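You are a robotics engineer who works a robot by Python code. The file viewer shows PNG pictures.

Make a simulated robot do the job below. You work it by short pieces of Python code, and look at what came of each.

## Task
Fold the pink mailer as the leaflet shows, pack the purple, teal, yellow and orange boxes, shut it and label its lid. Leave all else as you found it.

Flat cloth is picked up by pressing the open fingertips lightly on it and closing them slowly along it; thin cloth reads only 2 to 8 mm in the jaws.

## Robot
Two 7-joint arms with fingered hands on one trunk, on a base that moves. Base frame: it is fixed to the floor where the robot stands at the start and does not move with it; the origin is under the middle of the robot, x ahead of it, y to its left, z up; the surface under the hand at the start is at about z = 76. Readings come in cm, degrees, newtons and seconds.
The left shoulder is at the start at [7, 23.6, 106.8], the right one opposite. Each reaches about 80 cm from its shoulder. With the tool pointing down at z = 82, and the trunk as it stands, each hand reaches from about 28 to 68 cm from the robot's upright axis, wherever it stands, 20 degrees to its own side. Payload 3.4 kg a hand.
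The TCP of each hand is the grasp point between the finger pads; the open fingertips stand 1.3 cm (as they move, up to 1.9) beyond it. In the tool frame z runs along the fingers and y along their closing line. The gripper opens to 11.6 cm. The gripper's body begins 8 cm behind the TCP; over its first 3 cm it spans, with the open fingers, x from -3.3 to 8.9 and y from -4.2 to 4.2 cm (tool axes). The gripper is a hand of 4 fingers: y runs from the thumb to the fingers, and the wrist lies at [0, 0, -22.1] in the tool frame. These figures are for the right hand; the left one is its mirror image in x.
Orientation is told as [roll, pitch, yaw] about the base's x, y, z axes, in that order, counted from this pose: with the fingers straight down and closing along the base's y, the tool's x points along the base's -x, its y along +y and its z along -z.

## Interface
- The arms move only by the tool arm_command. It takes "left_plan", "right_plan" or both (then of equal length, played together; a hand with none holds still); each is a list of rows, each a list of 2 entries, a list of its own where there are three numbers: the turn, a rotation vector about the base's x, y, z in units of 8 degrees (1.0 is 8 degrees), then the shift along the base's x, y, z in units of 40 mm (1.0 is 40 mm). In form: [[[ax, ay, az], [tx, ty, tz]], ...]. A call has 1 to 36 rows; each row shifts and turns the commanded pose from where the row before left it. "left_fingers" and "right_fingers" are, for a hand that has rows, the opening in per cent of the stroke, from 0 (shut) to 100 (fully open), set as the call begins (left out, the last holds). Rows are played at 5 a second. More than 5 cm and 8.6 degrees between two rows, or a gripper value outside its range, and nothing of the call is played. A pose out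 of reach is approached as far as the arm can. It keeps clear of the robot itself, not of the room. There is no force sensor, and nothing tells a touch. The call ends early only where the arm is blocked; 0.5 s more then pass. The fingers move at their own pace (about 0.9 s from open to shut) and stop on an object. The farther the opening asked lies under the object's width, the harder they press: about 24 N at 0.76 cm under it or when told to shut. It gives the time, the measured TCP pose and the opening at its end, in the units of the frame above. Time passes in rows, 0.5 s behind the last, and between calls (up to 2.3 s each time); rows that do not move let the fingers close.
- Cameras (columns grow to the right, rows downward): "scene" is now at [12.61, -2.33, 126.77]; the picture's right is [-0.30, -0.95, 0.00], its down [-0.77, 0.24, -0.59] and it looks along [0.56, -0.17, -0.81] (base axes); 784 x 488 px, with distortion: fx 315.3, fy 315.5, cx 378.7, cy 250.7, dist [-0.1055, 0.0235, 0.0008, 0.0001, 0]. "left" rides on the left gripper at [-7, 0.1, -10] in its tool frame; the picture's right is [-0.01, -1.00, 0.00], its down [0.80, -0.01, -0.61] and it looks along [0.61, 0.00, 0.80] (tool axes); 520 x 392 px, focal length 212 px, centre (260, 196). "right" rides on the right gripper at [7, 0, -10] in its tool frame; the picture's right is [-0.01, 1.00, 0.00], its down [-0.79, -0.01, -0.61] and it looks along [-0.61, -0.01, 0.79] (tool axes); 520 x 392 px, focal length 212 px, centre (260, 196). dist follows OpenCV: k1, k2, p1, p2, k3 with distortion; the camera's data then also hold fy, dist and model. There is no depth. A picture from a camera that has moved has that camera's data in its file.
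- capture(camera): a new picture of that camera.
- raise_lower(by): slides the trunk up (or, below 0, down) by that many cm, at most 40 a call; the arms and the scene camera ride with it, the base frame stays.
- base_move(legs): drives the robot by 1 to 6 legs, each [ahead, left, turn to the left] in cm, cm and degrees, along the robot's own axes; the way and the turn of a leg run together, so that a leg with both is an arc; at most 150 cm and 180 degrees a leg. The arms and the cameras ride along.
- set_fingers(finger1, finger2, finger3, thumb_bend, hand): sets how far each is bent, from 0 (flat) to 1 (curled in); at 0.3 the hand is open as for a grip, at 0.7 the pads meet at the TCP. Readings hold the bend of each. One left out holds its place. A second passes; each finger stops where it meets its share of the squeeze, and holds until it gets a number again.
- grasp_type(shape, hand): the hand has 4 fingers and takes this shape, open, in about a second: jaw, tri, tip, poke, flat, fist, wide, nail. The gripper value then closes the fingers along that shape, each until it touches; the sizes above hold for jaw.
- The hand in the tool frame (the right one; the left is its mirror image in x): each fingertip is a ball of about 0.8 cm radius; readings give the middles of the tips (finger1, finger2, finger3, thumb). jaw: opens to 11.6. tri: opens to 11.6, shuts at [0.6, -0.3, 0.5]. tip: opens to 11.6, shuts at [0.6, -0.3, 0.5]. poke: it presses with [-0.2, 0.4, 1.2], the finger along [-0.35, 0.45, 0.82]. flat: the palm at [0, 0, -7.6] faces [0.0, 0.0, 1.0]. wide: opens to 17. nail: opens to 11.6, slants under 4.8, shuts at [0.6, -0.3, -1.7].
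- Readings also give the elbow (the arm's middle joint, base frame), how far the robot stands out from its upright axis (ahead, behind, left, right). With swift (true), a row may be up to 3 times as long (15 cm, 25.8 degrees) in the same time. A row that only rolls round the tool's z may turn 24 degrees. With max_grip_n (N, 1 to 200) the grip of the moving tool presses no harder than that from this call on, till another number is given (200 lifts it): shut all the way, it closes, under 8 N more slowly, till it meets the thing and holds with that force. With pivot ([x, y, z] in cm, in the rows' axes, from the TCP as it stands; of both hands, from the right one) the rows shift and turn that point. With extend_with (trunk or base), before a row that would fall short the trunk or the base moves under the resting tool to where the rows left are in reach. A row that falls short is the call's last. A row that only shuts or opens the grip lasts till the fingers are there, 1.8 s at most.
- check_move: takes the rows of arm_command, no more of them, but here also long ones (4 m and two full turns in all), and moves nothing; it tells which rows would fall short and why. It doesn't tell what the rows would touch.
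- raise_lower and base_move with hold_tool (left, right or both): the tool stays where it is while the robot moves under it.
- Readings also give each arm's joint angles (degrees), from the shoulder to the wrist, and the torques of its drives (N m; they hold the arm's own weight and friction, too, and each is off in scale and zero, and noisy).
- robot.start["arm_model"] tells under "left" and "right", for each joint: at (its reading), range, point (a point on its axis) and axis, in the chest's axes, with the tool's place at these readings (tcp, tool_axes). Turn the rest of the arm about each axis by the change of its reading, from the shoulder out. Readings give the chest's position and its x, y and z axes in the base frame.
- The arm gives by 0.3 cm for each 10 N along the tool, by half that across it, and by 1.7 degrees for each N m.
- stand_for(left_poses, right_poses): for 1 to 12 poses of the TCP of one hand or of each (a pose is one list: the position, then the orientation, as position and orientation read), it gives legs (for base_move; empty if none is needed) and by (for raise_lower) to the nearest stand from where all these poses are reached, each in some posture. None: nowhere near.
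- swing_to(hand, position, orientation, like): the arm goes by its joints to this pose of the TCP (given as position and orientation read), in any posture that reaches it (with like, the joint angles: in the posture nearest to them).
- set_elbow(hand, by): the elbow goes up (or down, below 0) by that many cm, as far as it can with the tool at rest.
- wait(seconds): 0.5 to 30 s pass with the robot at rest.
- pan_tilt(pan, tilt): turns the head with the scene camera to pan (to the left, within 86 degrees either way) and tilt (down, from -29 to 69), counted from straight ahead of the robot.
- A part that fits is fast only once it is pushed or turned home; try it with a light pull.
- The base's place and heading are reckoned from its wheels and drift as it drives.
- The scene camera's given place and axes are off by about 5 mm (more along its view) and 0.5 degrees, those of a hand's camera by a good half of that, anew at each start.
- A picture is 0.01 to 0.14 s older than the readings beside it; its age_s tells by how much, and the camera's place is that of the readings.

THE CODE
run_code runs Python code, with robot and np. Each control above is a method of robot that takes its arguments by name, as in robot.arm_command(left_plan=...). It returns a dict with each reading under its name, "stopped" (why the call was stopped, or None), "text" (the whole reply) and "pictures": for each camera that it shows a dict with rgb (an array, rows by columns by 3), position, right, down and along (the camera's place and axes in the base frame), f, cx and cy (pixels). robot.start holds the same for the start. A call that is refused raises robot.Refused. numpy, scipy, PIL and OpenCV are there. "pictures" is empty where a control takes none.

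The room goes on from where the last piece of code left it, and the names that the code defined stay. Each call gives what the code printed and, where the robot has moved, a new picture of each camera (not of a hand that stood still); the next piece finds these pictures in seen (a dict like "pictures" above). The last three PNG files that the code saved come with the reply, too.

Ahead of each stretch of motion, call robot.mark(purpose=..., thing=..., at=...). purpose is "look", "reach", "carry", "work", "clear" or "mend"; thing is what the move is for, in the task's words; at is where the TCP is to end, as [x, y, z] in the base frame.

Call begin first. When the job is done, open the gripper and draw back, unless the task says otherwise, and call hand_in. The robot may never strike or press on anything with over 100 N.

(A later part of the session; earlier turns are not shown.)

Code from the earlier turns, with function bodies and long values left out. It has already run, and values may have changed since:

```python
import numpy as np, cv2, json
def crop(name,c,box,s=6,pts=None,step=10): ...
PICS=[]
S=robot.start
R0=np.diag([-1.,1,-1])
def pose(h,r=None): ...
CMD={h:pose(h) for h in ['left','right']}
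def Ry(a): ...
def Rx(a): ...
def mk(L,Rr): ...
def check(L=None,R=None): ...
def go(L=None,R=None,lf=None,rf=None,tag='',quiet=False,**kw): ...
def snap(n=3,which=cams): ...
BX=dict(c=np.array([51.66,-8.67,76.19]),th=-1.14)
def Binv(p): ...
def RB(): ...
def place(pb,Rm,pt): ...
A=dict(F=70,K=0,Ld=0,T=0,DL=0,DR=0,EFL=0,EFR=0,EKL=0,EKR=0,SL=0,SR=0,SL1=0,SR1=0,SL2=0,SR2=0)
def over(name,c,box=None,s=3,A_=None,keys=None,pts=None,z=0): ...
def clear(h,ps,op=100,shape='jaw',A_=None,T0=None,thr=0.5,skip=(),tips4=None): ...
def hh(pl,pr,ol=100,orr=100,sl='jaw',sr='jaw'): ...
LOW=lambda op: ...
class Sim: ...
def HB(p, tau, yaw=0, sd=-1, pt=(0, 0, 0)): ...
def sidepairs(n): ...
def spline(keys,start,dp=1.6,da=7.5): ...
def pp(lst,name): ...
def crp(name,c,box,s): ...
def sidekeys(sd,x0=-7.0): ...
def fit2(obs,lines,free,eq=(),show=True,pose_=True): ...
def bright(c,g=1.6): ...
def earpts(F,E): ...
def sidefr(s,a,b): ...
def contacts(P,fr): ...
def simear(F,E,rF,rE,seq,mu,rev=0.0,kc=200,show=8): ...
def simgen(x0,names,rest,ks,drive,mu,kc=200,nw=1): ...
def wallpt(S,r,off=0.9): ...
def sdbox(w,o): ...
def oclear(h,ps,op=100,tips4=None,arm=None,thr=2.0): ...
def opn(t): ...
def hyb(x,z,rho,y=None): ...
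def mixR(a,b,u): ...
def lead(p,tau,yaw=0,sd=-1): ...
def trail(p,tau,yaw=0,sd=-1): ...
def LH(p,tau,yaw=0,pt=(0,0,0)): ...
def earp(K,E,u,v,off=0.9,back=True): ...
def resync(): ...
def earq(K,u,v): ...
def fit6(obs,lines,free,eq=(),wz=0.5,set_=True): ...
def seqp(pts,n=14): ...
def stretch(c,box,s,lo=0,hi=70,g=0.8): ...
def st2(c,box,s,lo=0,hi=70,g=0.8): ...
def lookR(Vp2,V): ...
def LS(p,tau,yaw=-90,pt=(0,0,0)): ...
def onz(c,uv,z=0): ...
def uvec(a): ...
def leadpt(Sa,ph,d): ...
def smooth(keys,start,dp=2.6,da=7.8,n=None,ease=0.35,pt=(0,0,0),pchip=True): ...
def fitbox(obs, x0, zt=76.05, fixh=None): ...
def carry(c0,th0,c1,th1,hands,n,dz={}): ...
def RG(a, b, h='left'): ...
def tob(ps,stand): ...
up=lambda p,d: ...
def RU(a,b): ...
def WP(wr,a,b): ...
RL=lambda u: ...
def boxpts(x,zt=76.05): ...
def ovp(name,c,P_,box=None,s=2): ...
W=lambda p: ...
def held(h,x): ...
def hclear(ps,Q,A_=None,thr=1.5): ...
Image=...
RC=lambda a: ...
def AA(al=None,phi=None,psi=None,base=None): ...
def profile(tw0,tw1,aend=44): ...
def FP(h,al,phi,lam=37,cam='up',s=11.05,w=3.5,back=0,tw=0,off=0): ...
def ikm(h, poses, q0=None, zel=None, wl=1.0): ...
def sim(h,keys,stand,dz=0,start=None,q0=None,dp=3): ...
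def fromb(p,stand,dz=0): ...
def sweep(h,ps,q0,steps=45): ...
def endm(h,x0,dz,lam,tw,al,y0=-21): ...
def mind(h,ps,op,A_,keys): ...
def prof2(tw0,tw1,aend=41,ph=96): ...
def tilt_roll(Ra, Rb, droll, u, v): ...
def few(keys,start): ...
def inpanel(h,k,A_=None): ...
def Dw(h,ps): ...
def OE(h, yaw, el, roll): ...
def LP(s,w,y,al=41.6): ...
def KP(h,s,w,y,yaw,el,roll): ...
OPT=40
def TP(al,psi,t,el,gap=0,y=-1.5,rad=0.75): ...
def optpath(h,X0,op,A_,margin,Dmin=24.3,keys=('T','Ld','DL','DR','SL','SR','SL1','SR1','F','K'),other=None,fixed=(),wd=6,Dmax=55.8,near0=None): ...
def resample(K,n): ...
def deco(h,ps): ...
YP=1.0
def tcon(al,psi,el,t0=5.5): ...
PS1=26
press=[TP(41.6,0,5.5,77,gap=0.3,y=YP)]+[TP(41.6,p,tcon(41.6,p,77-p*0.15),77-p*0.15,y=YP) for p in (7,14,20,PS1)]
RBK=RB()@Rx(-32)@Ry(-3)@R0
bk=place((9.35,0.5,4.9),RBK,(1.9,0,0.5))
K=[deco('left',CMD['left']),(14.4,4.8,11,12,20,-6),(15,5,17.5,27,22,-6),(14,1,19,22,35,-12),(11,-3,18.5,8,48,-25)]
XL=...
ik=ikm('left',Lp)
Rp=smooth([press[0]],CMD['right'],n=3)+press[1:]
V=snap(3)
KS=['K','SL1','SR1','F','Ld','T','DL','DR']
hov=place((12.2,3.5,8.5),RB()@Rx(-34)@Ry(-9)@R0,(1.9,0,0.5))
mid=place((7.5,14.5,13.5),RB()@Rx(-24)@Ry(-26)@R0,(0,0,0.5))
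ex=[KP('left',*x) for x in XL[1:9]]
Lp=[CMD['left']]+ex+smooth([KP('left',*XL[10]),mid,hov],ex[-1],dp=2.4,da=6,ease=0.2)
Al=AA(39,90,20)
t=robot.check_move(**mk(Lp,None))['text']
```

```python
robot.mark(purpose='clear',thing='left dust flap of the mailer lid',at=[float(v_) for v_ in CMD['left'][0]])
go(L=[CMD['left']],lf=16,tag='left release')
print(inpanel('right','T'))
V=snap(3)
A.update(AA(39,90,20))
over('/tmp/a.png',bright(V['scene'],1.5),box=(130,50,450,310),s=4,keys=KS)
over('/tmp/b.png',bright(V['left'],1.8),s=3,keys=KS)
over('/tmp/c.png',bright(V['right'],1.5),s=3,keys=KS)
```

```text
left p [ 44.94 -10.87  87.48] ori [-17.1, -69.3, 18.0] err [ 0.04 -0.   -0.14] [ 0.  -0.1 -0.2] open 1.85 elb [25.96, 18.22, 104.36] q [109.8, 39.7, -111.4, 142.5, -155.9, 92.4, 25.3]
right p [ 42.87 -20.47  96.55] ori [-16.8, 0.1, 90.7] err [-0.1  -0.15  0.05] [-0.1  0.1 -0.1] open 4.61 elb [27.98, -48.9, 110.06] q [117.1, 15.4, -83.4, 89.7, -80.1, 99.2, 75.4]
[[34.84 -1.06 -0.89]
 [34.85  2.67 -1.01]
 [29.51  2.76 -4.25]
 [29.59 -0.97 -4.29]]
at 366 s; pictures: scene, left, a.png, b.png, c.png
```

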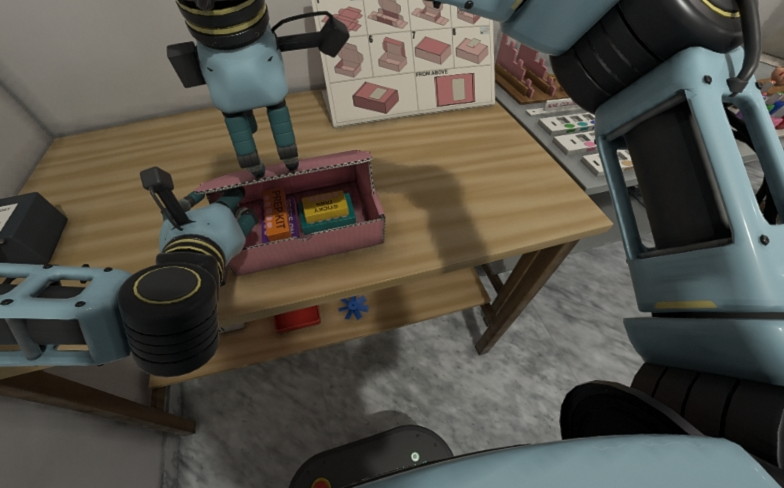

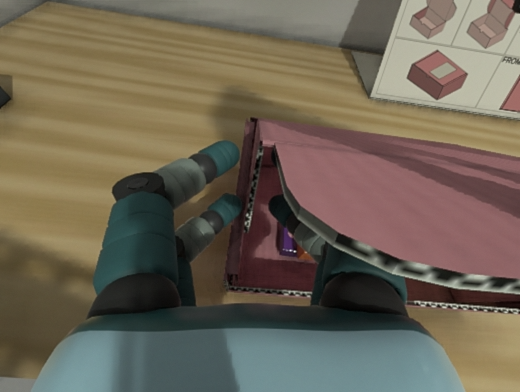

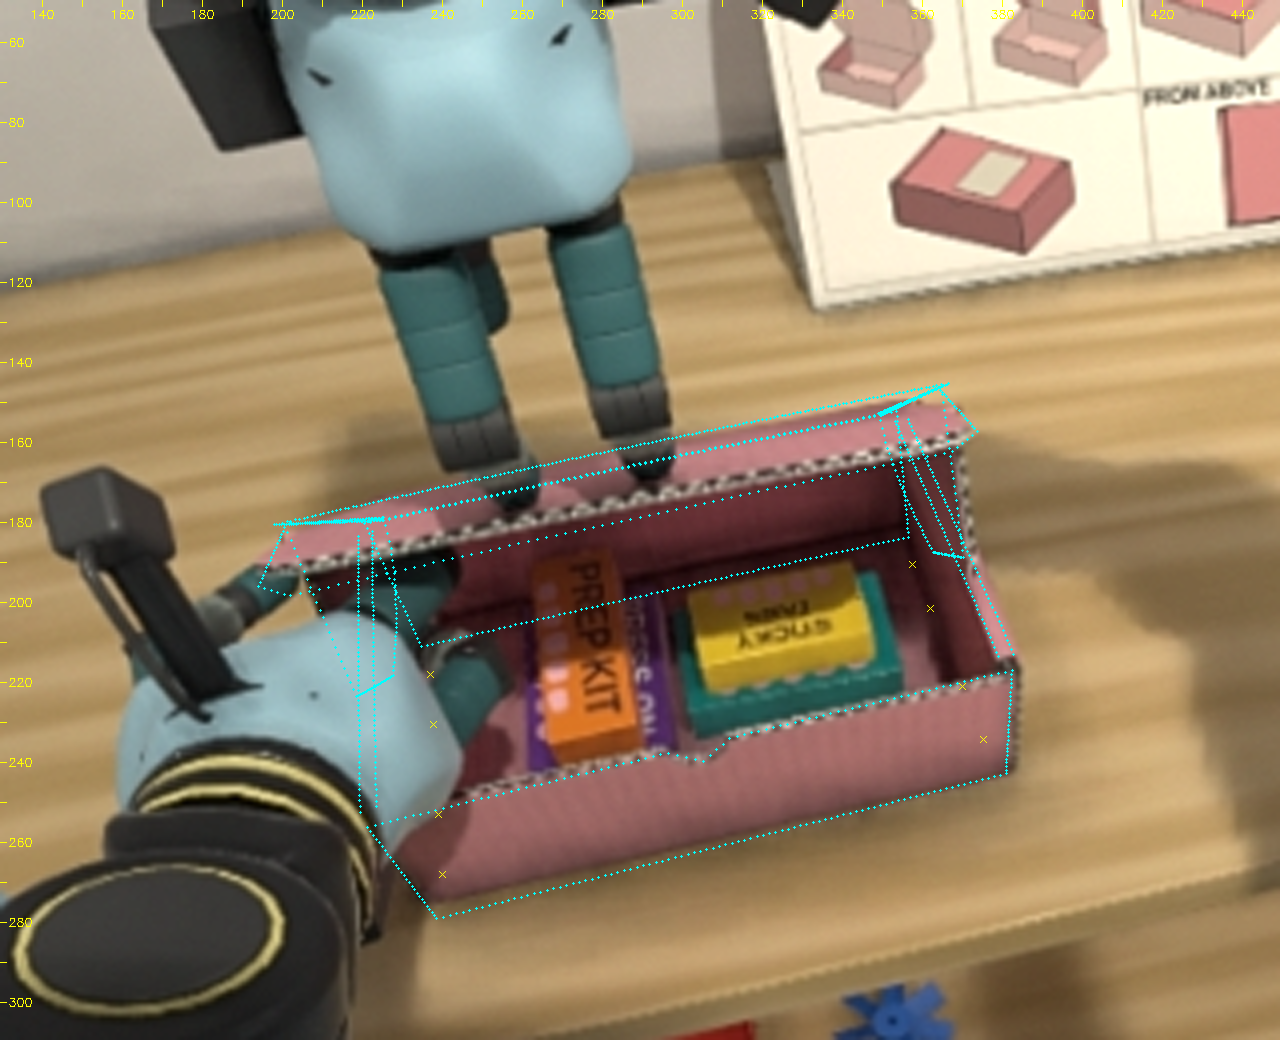

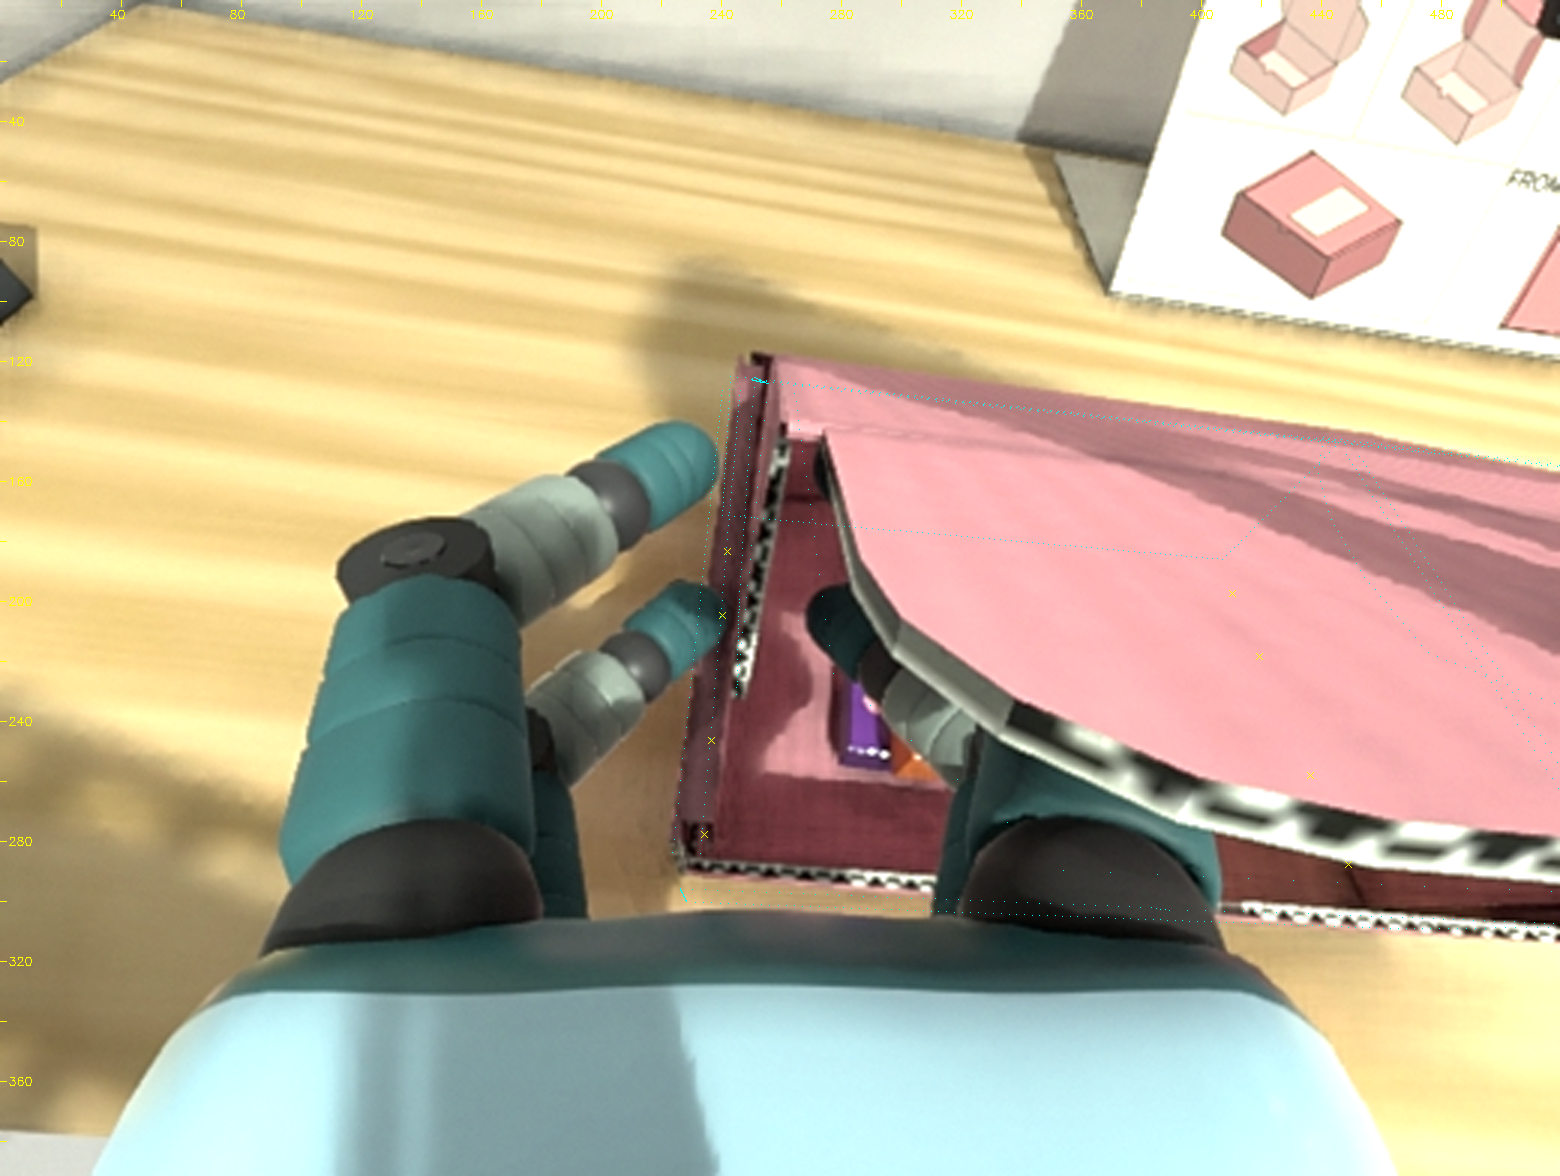

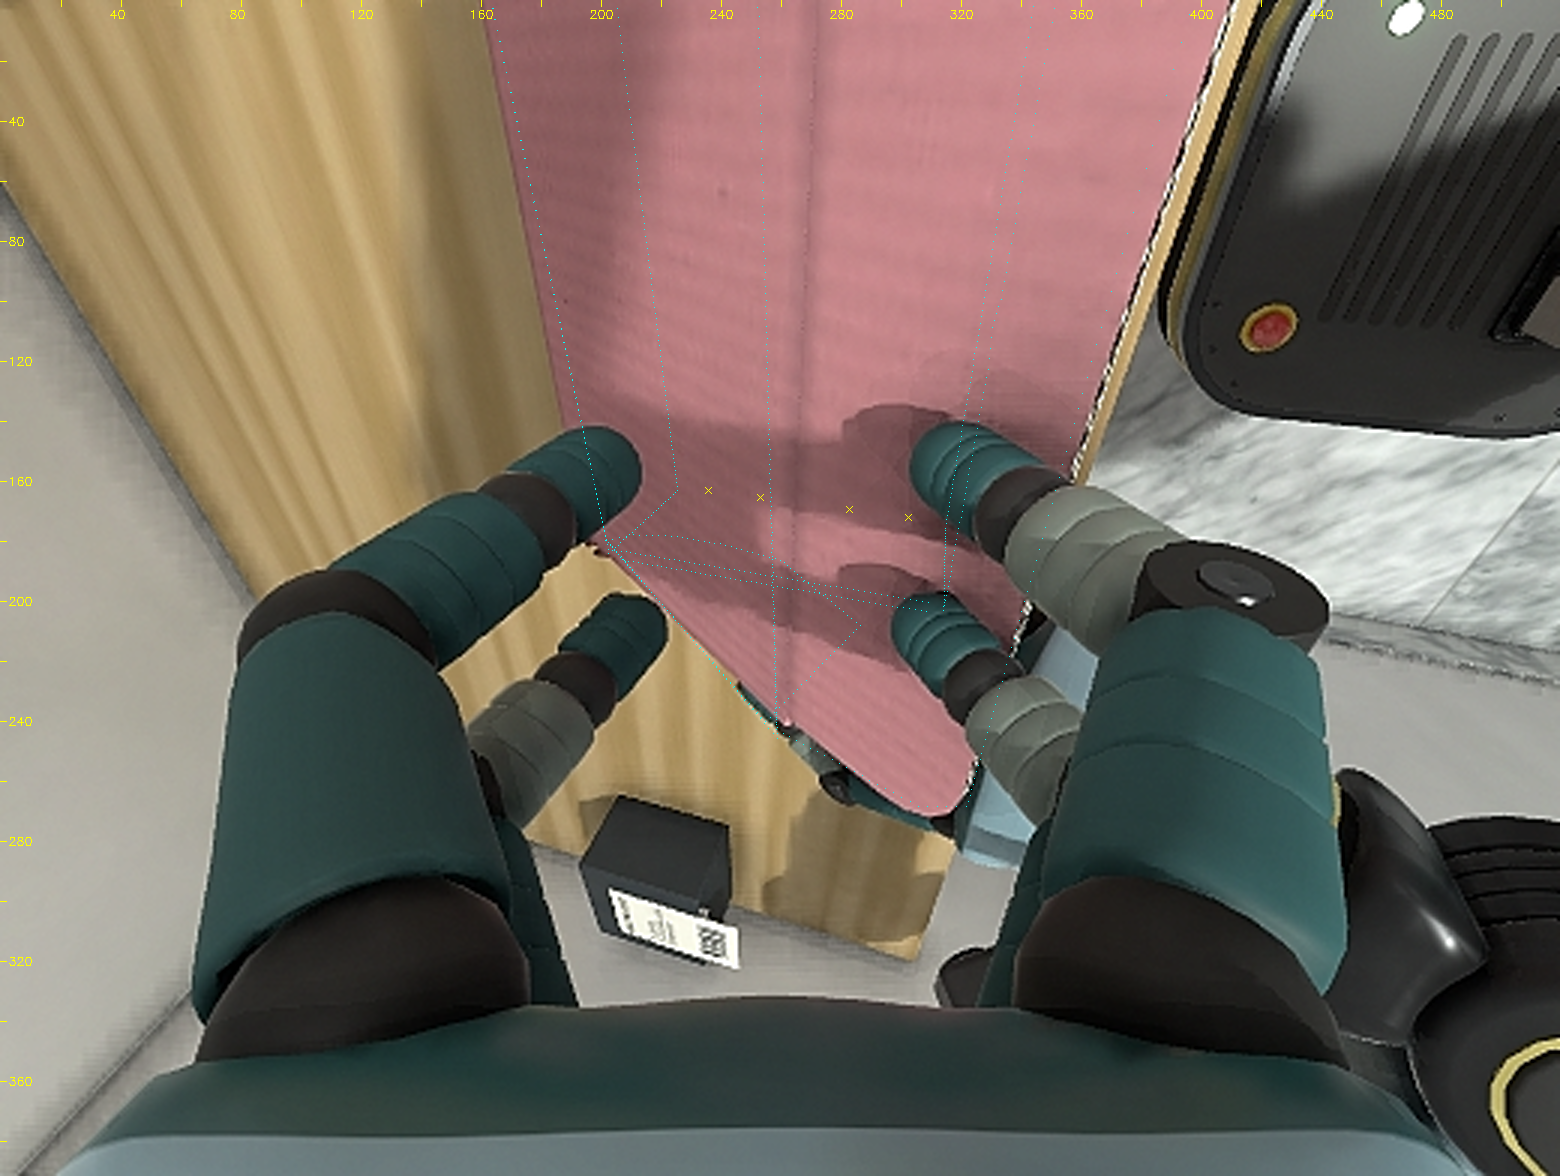

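```python
l_,r_,s_=V['left'],V['right'],V['scene']
obs=[(l_,(250,117),'K',(14.5,11.55)),(l_,(226,287),'F',(-14.5,11.55)),(l_,(263,143),'Ld',(29.45,10.8,-0.1)),(s_,(383,215),'F',(-14.5,-11.55)),(s_,(239.5,274.5),'base',(-7.75,11.55,-0.19)),(s_,(382.5,241.5),'base',(-7.75,-11.55,-0.19)),(r_,(262,241),'Ld',(29.45,10.8,-0.19)),(r_,(196,181),'K',(14.5,11.55,-0.19))]
lines=[(l_,(400,137),'K',(14.55,9,-0.1),(14.55,-9,-0.1)),(l_,(519,154),'K',(14.55,9,-0.1),(14.55,-9,-0.1)),(l_,(300,293),'F',(-14.5,9,-.09),(-14.5,-9,-.09)),(l_,(500,310),'F',(-14.5,9,-.09),(-14.5,-9,-.09)),
(r_,(162,0),'K',(14.5,9,-0.19),(14.5,-9,-0.19)),(r_,(271,0),'Ld',(29.45,9,-0.19),(29.45,-9,-0.19)),(r_,(265,170),'Ld',(29.45,9,-0.19),(29.45,-9,-0.19)),(r_,(409,0),'T',(35.9,9,-0.1),(35.9,-9,-0.1)),(r_,(358,158),'T',(35.9,9,-0.1),(35.9,-9,-0.1)),
(s_,(320,168),'T',(35.9,9,-0.1),(35.9,-9,-0.1)),(s_,(230,186),'T',(35.9,9,-0.1),(35.9,-9,-0.1)),(l_,(440,272),'T',(35.9,9,-0.19),(35.9,-9,-0.19))]
x=fit6(obs,lines,['Ld','T','K'],set_=False); print(180-x[6]-x[8])
x=fit6(obs,lines,['Ld','T','K'],wz=50,set_=False); print(180-x[6]-x[8])
```

```text
pose [ 47.84 -21.57  -0.68] dz,rx,ry [0.59 0.7  0.54] {'Ld': 62.8, 'T': 3.4, 'K': 84.2} res [0.8 4.  0.3 1.3 2.1 1.7 0.5 1.1] [-0.2  0.3 -0.3  1.2  1.8  0.2  0.1 -0.6 -0.4 -1.3 -0.5  0.4]
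33.03657547086864
pose [ 48.03 -21.67  -0.75] dz,rx,ry [ 0.1   0.07 -0.07] {'Ld': 57.6, 'T': 5.7, 'K': 86.9} res [6.1 4.5 2.4 2.1 2.5 2.4 0.6 2.8] [-3.1 -1.2  0.   1.5 -0.9  1.4  0.8 -0.2  0.3 -1.2 -1.1  0.3]
35.45567746842842
at 366 s; pictures: none, as the robot has not moved
```

```python
BX['c']=np.array([47.84,-21.57,76.24]); BX['th']=-0.68; A['K']=84.4
A.update(AA(33,90,3)); Al=dict(A)
print(clear('left',pose('left'),16,thr=1.5))
st=(CMD['left'][0]+np.array([0.0,0.1,-1.0]),CMD['left'][1]); print(Dw('left',st),clear('left',st,16,thr=1.5))
K=[deco('left',st),(14.0,6.6,11,12,21,-8),(14,7,15,17,26,-12),(12,4,18,14,35,-18),(11,-2,18.5,8,48,-25)]
XL=optpath('left',resample(K,12),16,Al,0.7,keys=('T','Ld','DL','SL','SL1','F'),other=('right',CMD['right'],OPT),near0={'DL':0.15,'Ld':0.2,'T':0.2})
ex=[KP('left',*x) for x in XL[1:]]
for i,p in enumerate(ex): print(i,XL[i+1].round(1),'D %.1f'%Dw('left',p),clear('left',p,16,A_=Al,thr=0.7))
check(L=[st]+ex)
```

```text
Ld/f1mid^1.5 Ld/f1tip^1.1 Ld/thprox^0.6 Ld/thmid^-0.5 Ld/thtip^-0.6 T/thprox^-0.3 T/thmid^-0.2 T/palm^0.5 DL/f1mid_1.2 DL/f1tip_0.9 DL/f2mid_0.8 DL/f2tip_0.5 DL/f3tip^1.2 DL/thmid^1.1 DL/thtip^0.7 SL/f2tip_1.5 SL1/f2tip_1.4
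24.545215173056423 Ld/thprox^0.8 Ld/thmid^0.2 Ld/thtip^0.1 T/thprox^0.5 T/thmid^0.6 T/palm^1.2 DL/f1mid_1.3 DL/f1tip_1.0 DL/f2mid_0.9 DL/f2tip_0.6 DL/f3mid^1.4 DL/f3tip^1.1 DL/thmid^1.0 DL/thtip^0.6 EFL/f2mid_1.3 EFL/f2tip_1.0 SL/f2mid_0.9 SL/f2tip_0.6 SL1/f2mid_0.9 SL1/f2tip_0.6 SL2/f2mid^1.2 SL2/f2tip^0.8
0 [11.9  5.6 10.7  5.  22.2 -7.6] D 24.3 DL/f2tip_0.4 DL/thtip^0.6 SL1/f2tip_0.7
1 [13.   6.5 10.9  9.  24.7 -8.9] D 24.3 DL/thtip^0.4
2 [ 13.7   7.2  11.6  12.2  27.2 -10.5] D 24.3 DL/thtip^0.5
3 [ 13.5   7.5  12.7  14.2  29.7 -12.3] D 24.3 DL/thtip_0.6
4 [ 13.    7.3  14.2  14.8  32.2 -14.1] D 24.3 T/thprox^0.7
5 [ 12.6   6.6  15.6  14.1  34.5 -16.1] D 24.3 T/thprox^0.7
6 [ 12.2   5.4  16.5  13.1  37.1 -18. ] D 25.2 
7 [ 11.9   3.8  17.2  12.   39.7 -19.8] D 26.7 
8 [ 11.6   1.9  17.7  10.7  42.4 -21.5] D 28.7 
9 [ 11.3  -0.   18.1   9.4  45.2 -23.3] D 31.0 
10 [ 11.   -2.   18.5   8.   48.  -25. ] D 33.5 
every row is in reach
left fingertips at the last pose, as now bent (base frame): [[49.8, -0.7, 92.4], [47.5, -2.6, 90.0], [48.9, -5.5, 91.0], [51.2, -3.7, 93.3]]
at 366 s; pictures: scene
```

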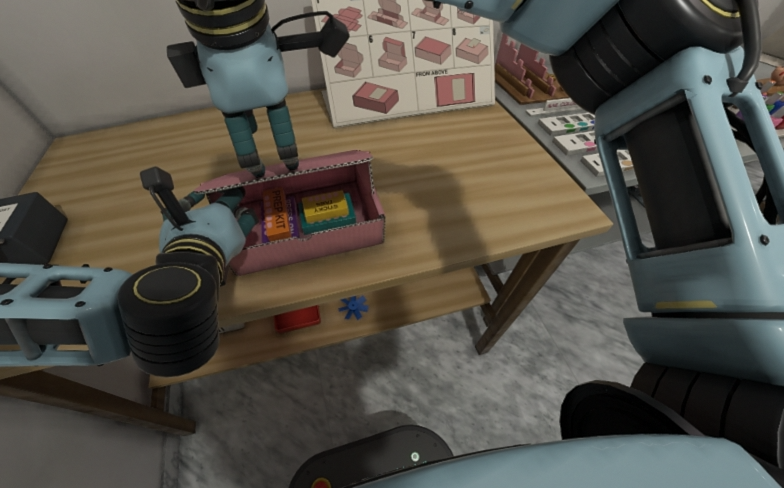

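```python
ims=[]
for S_,V_ in PICS[-3:]:
    ims.append(crop(None,bright(V_['scene'],1.7),(215,195,405,295),6,step=10))
Image.fromarray(np.vstack(ims)).save('/tmp/a.png')
ims=[]
for S_,V_ in PICS[-3:]:
    ims.append(crop(None,bright(V_['left'],2.2),(190,100,300,320),5,step=10))
Image.fromarray(np.hstack(ims)).save('/tmp/b.png')
for S_,V_ in PICS[-3:]: print(S_['left_joint torques'],S_['right_joint torques'],V_['scene']['position'])
```

```text
[7.44, 0.42, 4.38, -0.8, -0.48, 0.07, 0.14] [9.67, 0.76, 5.69, -0.33, -0.15, -0.03, 0.0] [ 10.1380843  -23.19633036 117.17283007]
[9.43, 0.98, 5.66, -1.69, -1.61, 0.89, 0.16] [8.4, 1.42, 4.49, 0.29, 0.1, 0.38, -0.03] [ 10.14810648 -23.20630425 117.17278179]
[7.72, 0.26, 4.99, -1.14, -0.78, 0.2, 0.06] [9.02, 1.82, 5.41, -0.1, -0.09, 0.16, -0.05] [ 10.15808037 -23.18628207 117.16275658]
at 366 s; pictures: a.png, b.png
```

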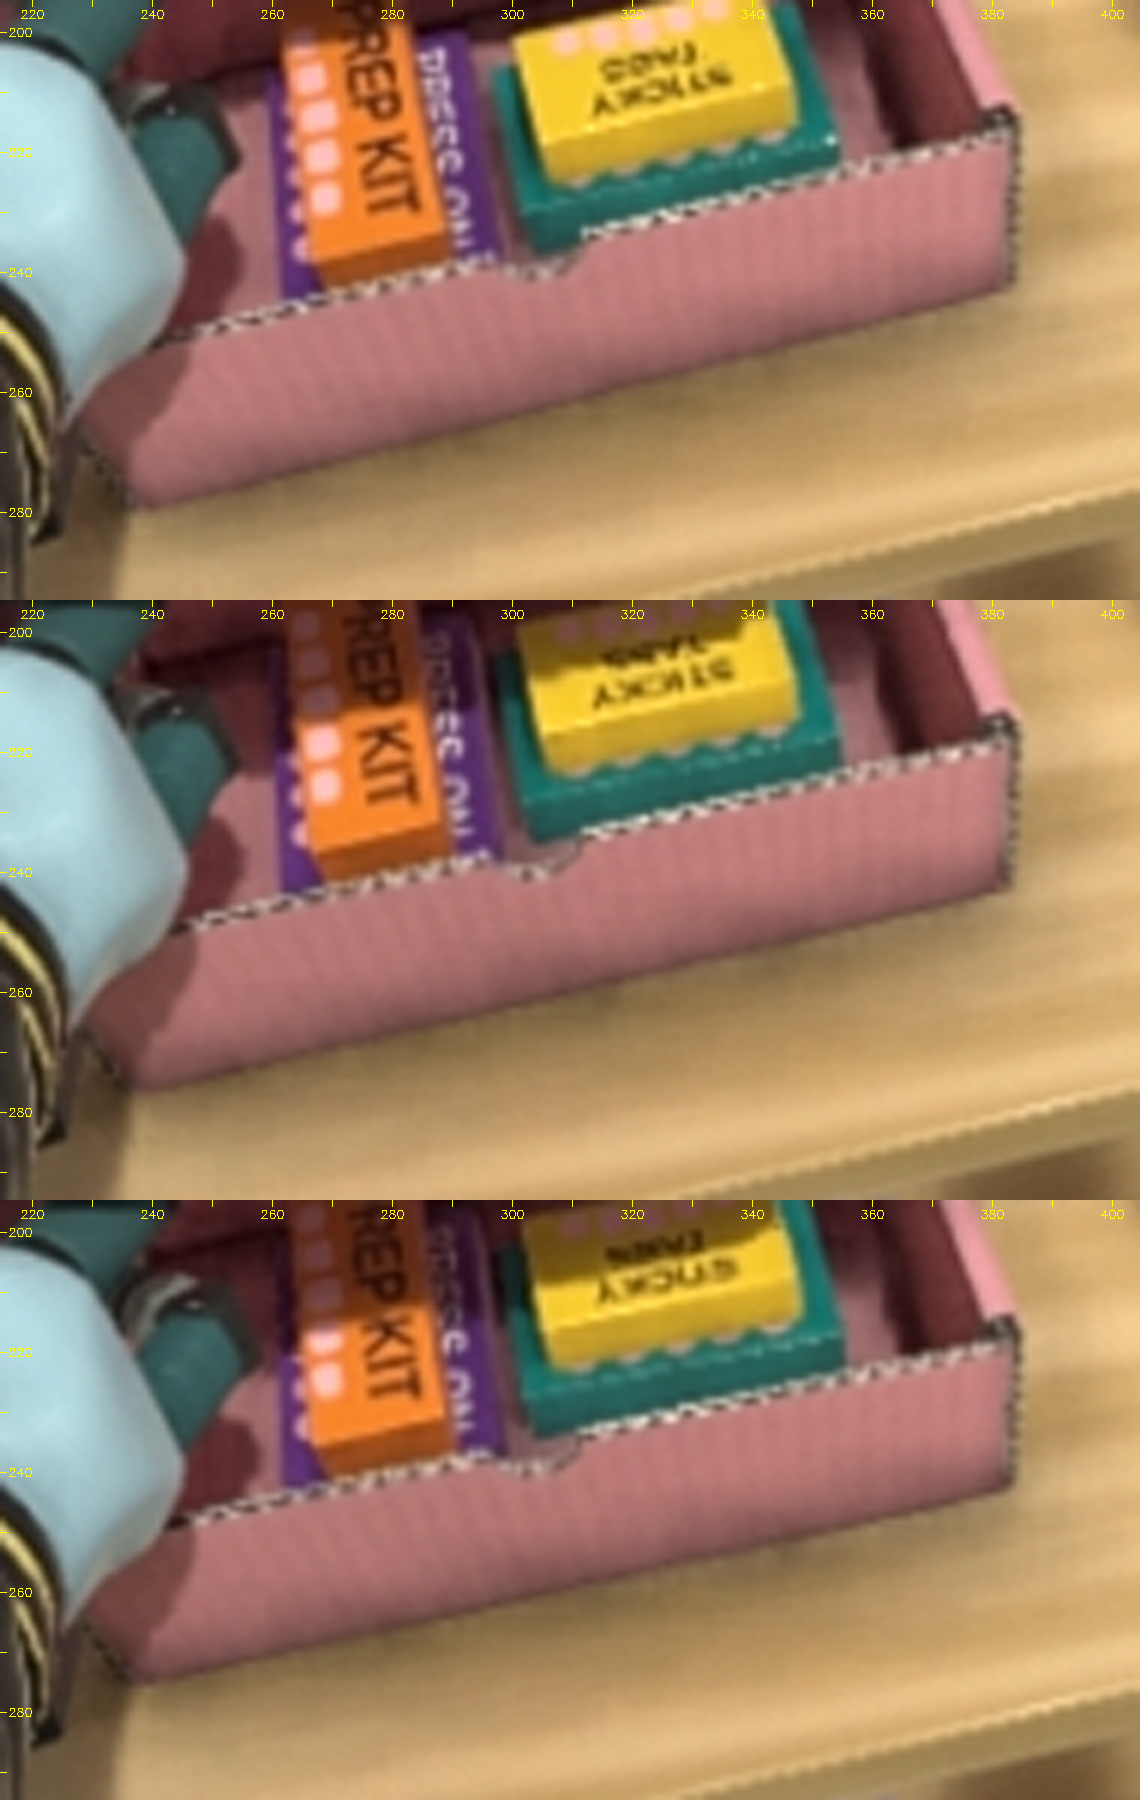

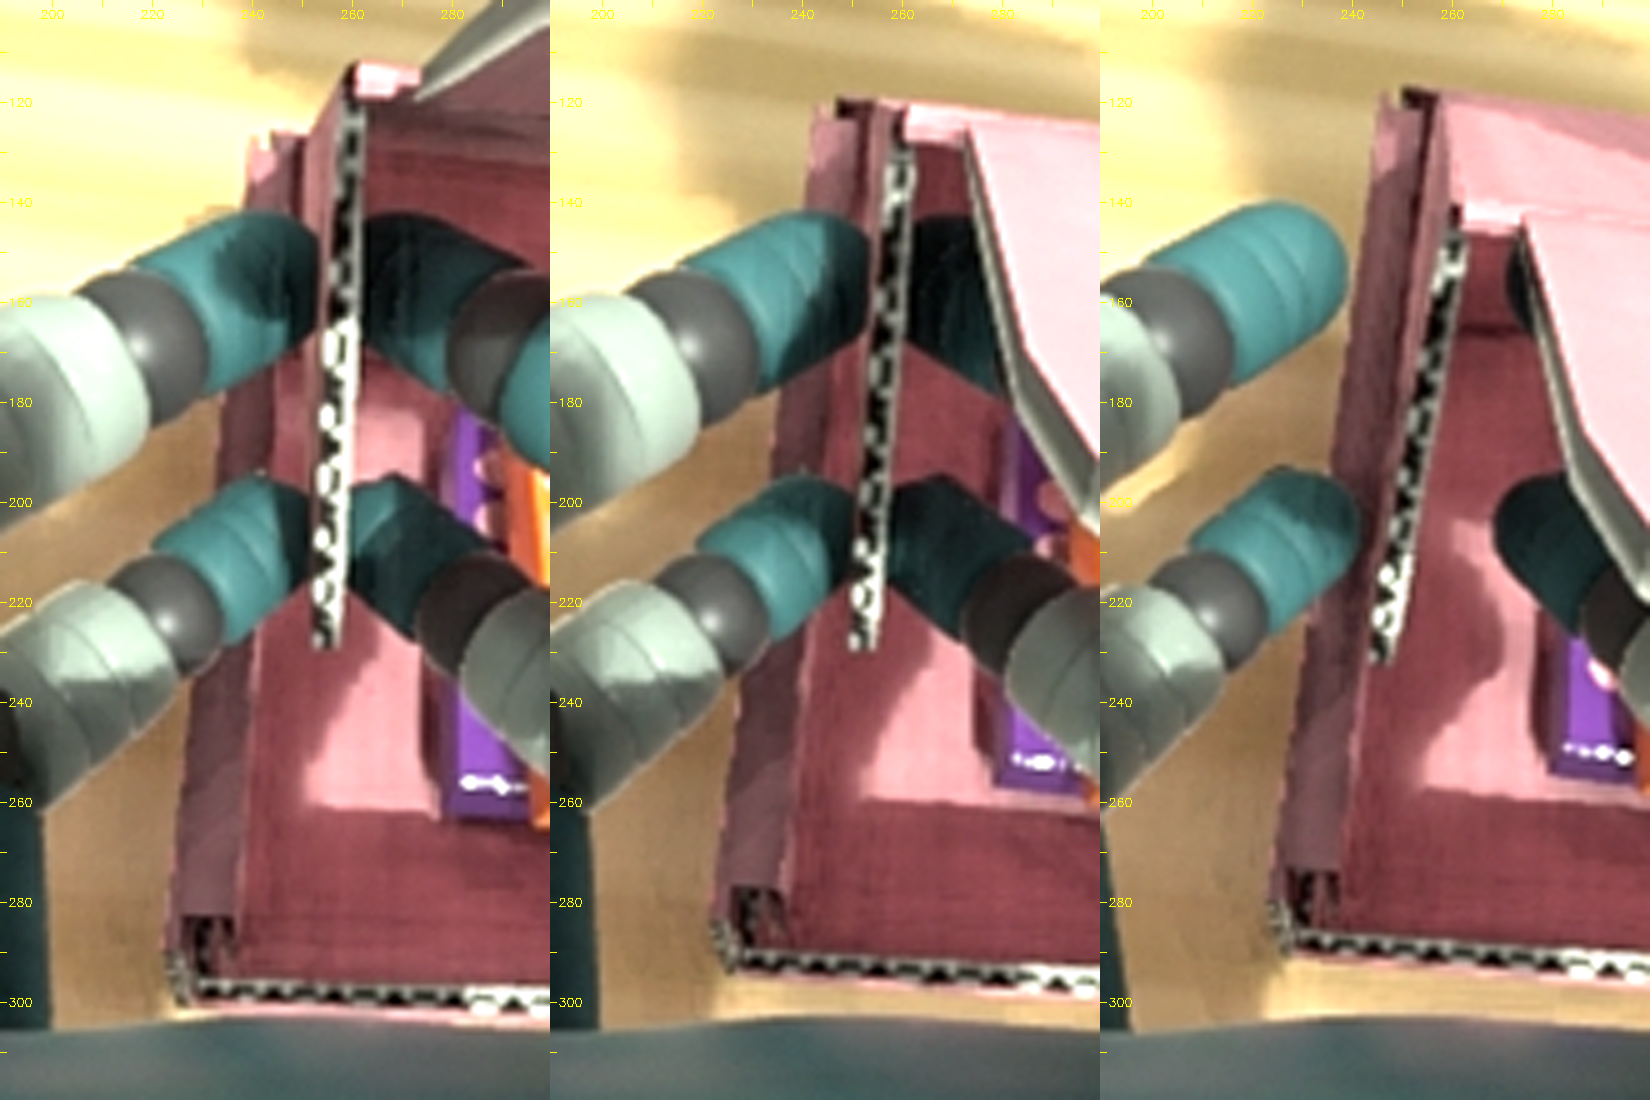

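```python
hov=place((11.8,3.0,8.0),RB()@Rx(-35)@Ry(-9)@R0,(1.9,0,0.5))
mid=place((7.5,14.5,12.5),RB()@Rx(-24)@Ry(-26)@R0,(0,0,0.5))
Lp=[st]+ex[:8]+smooth([ex[9],mid,hov],ex[7],dp=2.4,da=6,ease=0.2)
for i,p in enumerate(Lp[8:]): print(i,Binv(p[0]).round(1),'D %.1f'%Dw('left',p),clear('left',p,16,A_=Al,thr=0.8),hh(p,CMD['right'],16,OPT))
t=robot.check_move(**mk(Lp,None))['text']; print(t[:200])
if 'every row is in reach' in t:
    robot.mark(purpose='reach',thing='back wall of the mailer',at=[float(v_) for v_ in Lp[-1][0]])
    go(L=Lp,tag='left behind box')
    print(inpanel('right','T'),S['right_joint torques'])
    V=snap(3)
    over('/tmp/a.png',bright(V['scene'],1.5),box=(130,50,450,310),s=4,keys=KS)
    over('/tmp/b.png',bright(V['left'],1.8),s=3,keys=KS)
    over('/tmp/c.png',bright(V['right'],1.5),s=3,keys=KS)
```

```text
0 [-3.5 17.1 12.1] D 26.7  palm-f2mid 7.4
1 [-2.5 17.6 13.1] D 28.1  wrist-palm 7.4
2 [-1.  18.  14.4] D 30.4  wrist-block 6.5
3 [ 0.7 18.  14.5] D 32.5  wrist-block 6.0
4 [ 2.1 17.7 14.3] D 34.4  wrist-block 6.6
5 [ 3.5 17.1 14. ] D 36.3  wrist-block 7.7
6 [ 4.8 16.4 13.7] D 38.5  f3prox-f3tip 8.9
7 [ 6.1 15.6 13.3] D 40.8  f3prox-f3tip 9.1
8 [ 7.4 14.6 12.9] D 43.3  f3prox-f3tip 9.3
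9 [ 8.6 13.4 12.4] D 45.7  f3prox-f3tip 9.4
10 [ 9.8 11.6 11.7] D 47.9  f3prox-f3tip 9.5
11 [11.   9.4 10.9] D 50.1  f3prox-f3tip 9.5
12 [12.2  7.   9.9] D 52.3  palm-f3tip 9.7
13 [13.1  4.8  9.2] D 54.1  block-f3tip 9.8
14 [13.6  3.5  8.6] D 55.3  block-f3tip 9.9
every row is in reach
left fingertips at the last pose, as now bent (base frame): [[63.4, -17.0, 83.8], [59.7, -17.4, 83.2], [59.7, -20.0, 85.2], [63.3, -19.8, 85.7]]
left p [ 61.5  -18.31  84.94] ori [-35.4, -7.4, 4.6] err [ 0.02 -0.03  0.05] [-0.1 -0.   0.1] open 1.96 elb [30.96, 8.04, 99.71] q [94.7, 16.6, -86.3, 49.3, -64.9, 70.3, -58.4]
right p [ 42.86 -20.5   96.56] ori [-16.8, 0.1, 90.8] err [-0.11 -0.18  0.06] [-0.1  0.1  0. ] open 4.61 elb [27.98, -48.9, 110.06] q [117.2, 15.4, -83.3, 89.8, -80.0, 99.3, 75.4]
[[34.59 -0.95 -1.86]
 [34.68  2.85 -1.77]
 [30.38  3.   -6.27]
 [30.38 -0.73 -6.34]] [8.76, 1.56, 5.85, -0.45, -0.01, 0.05, -0.04]
at 372 s; pictures: scene, left, a.png, b.png, c.png
```

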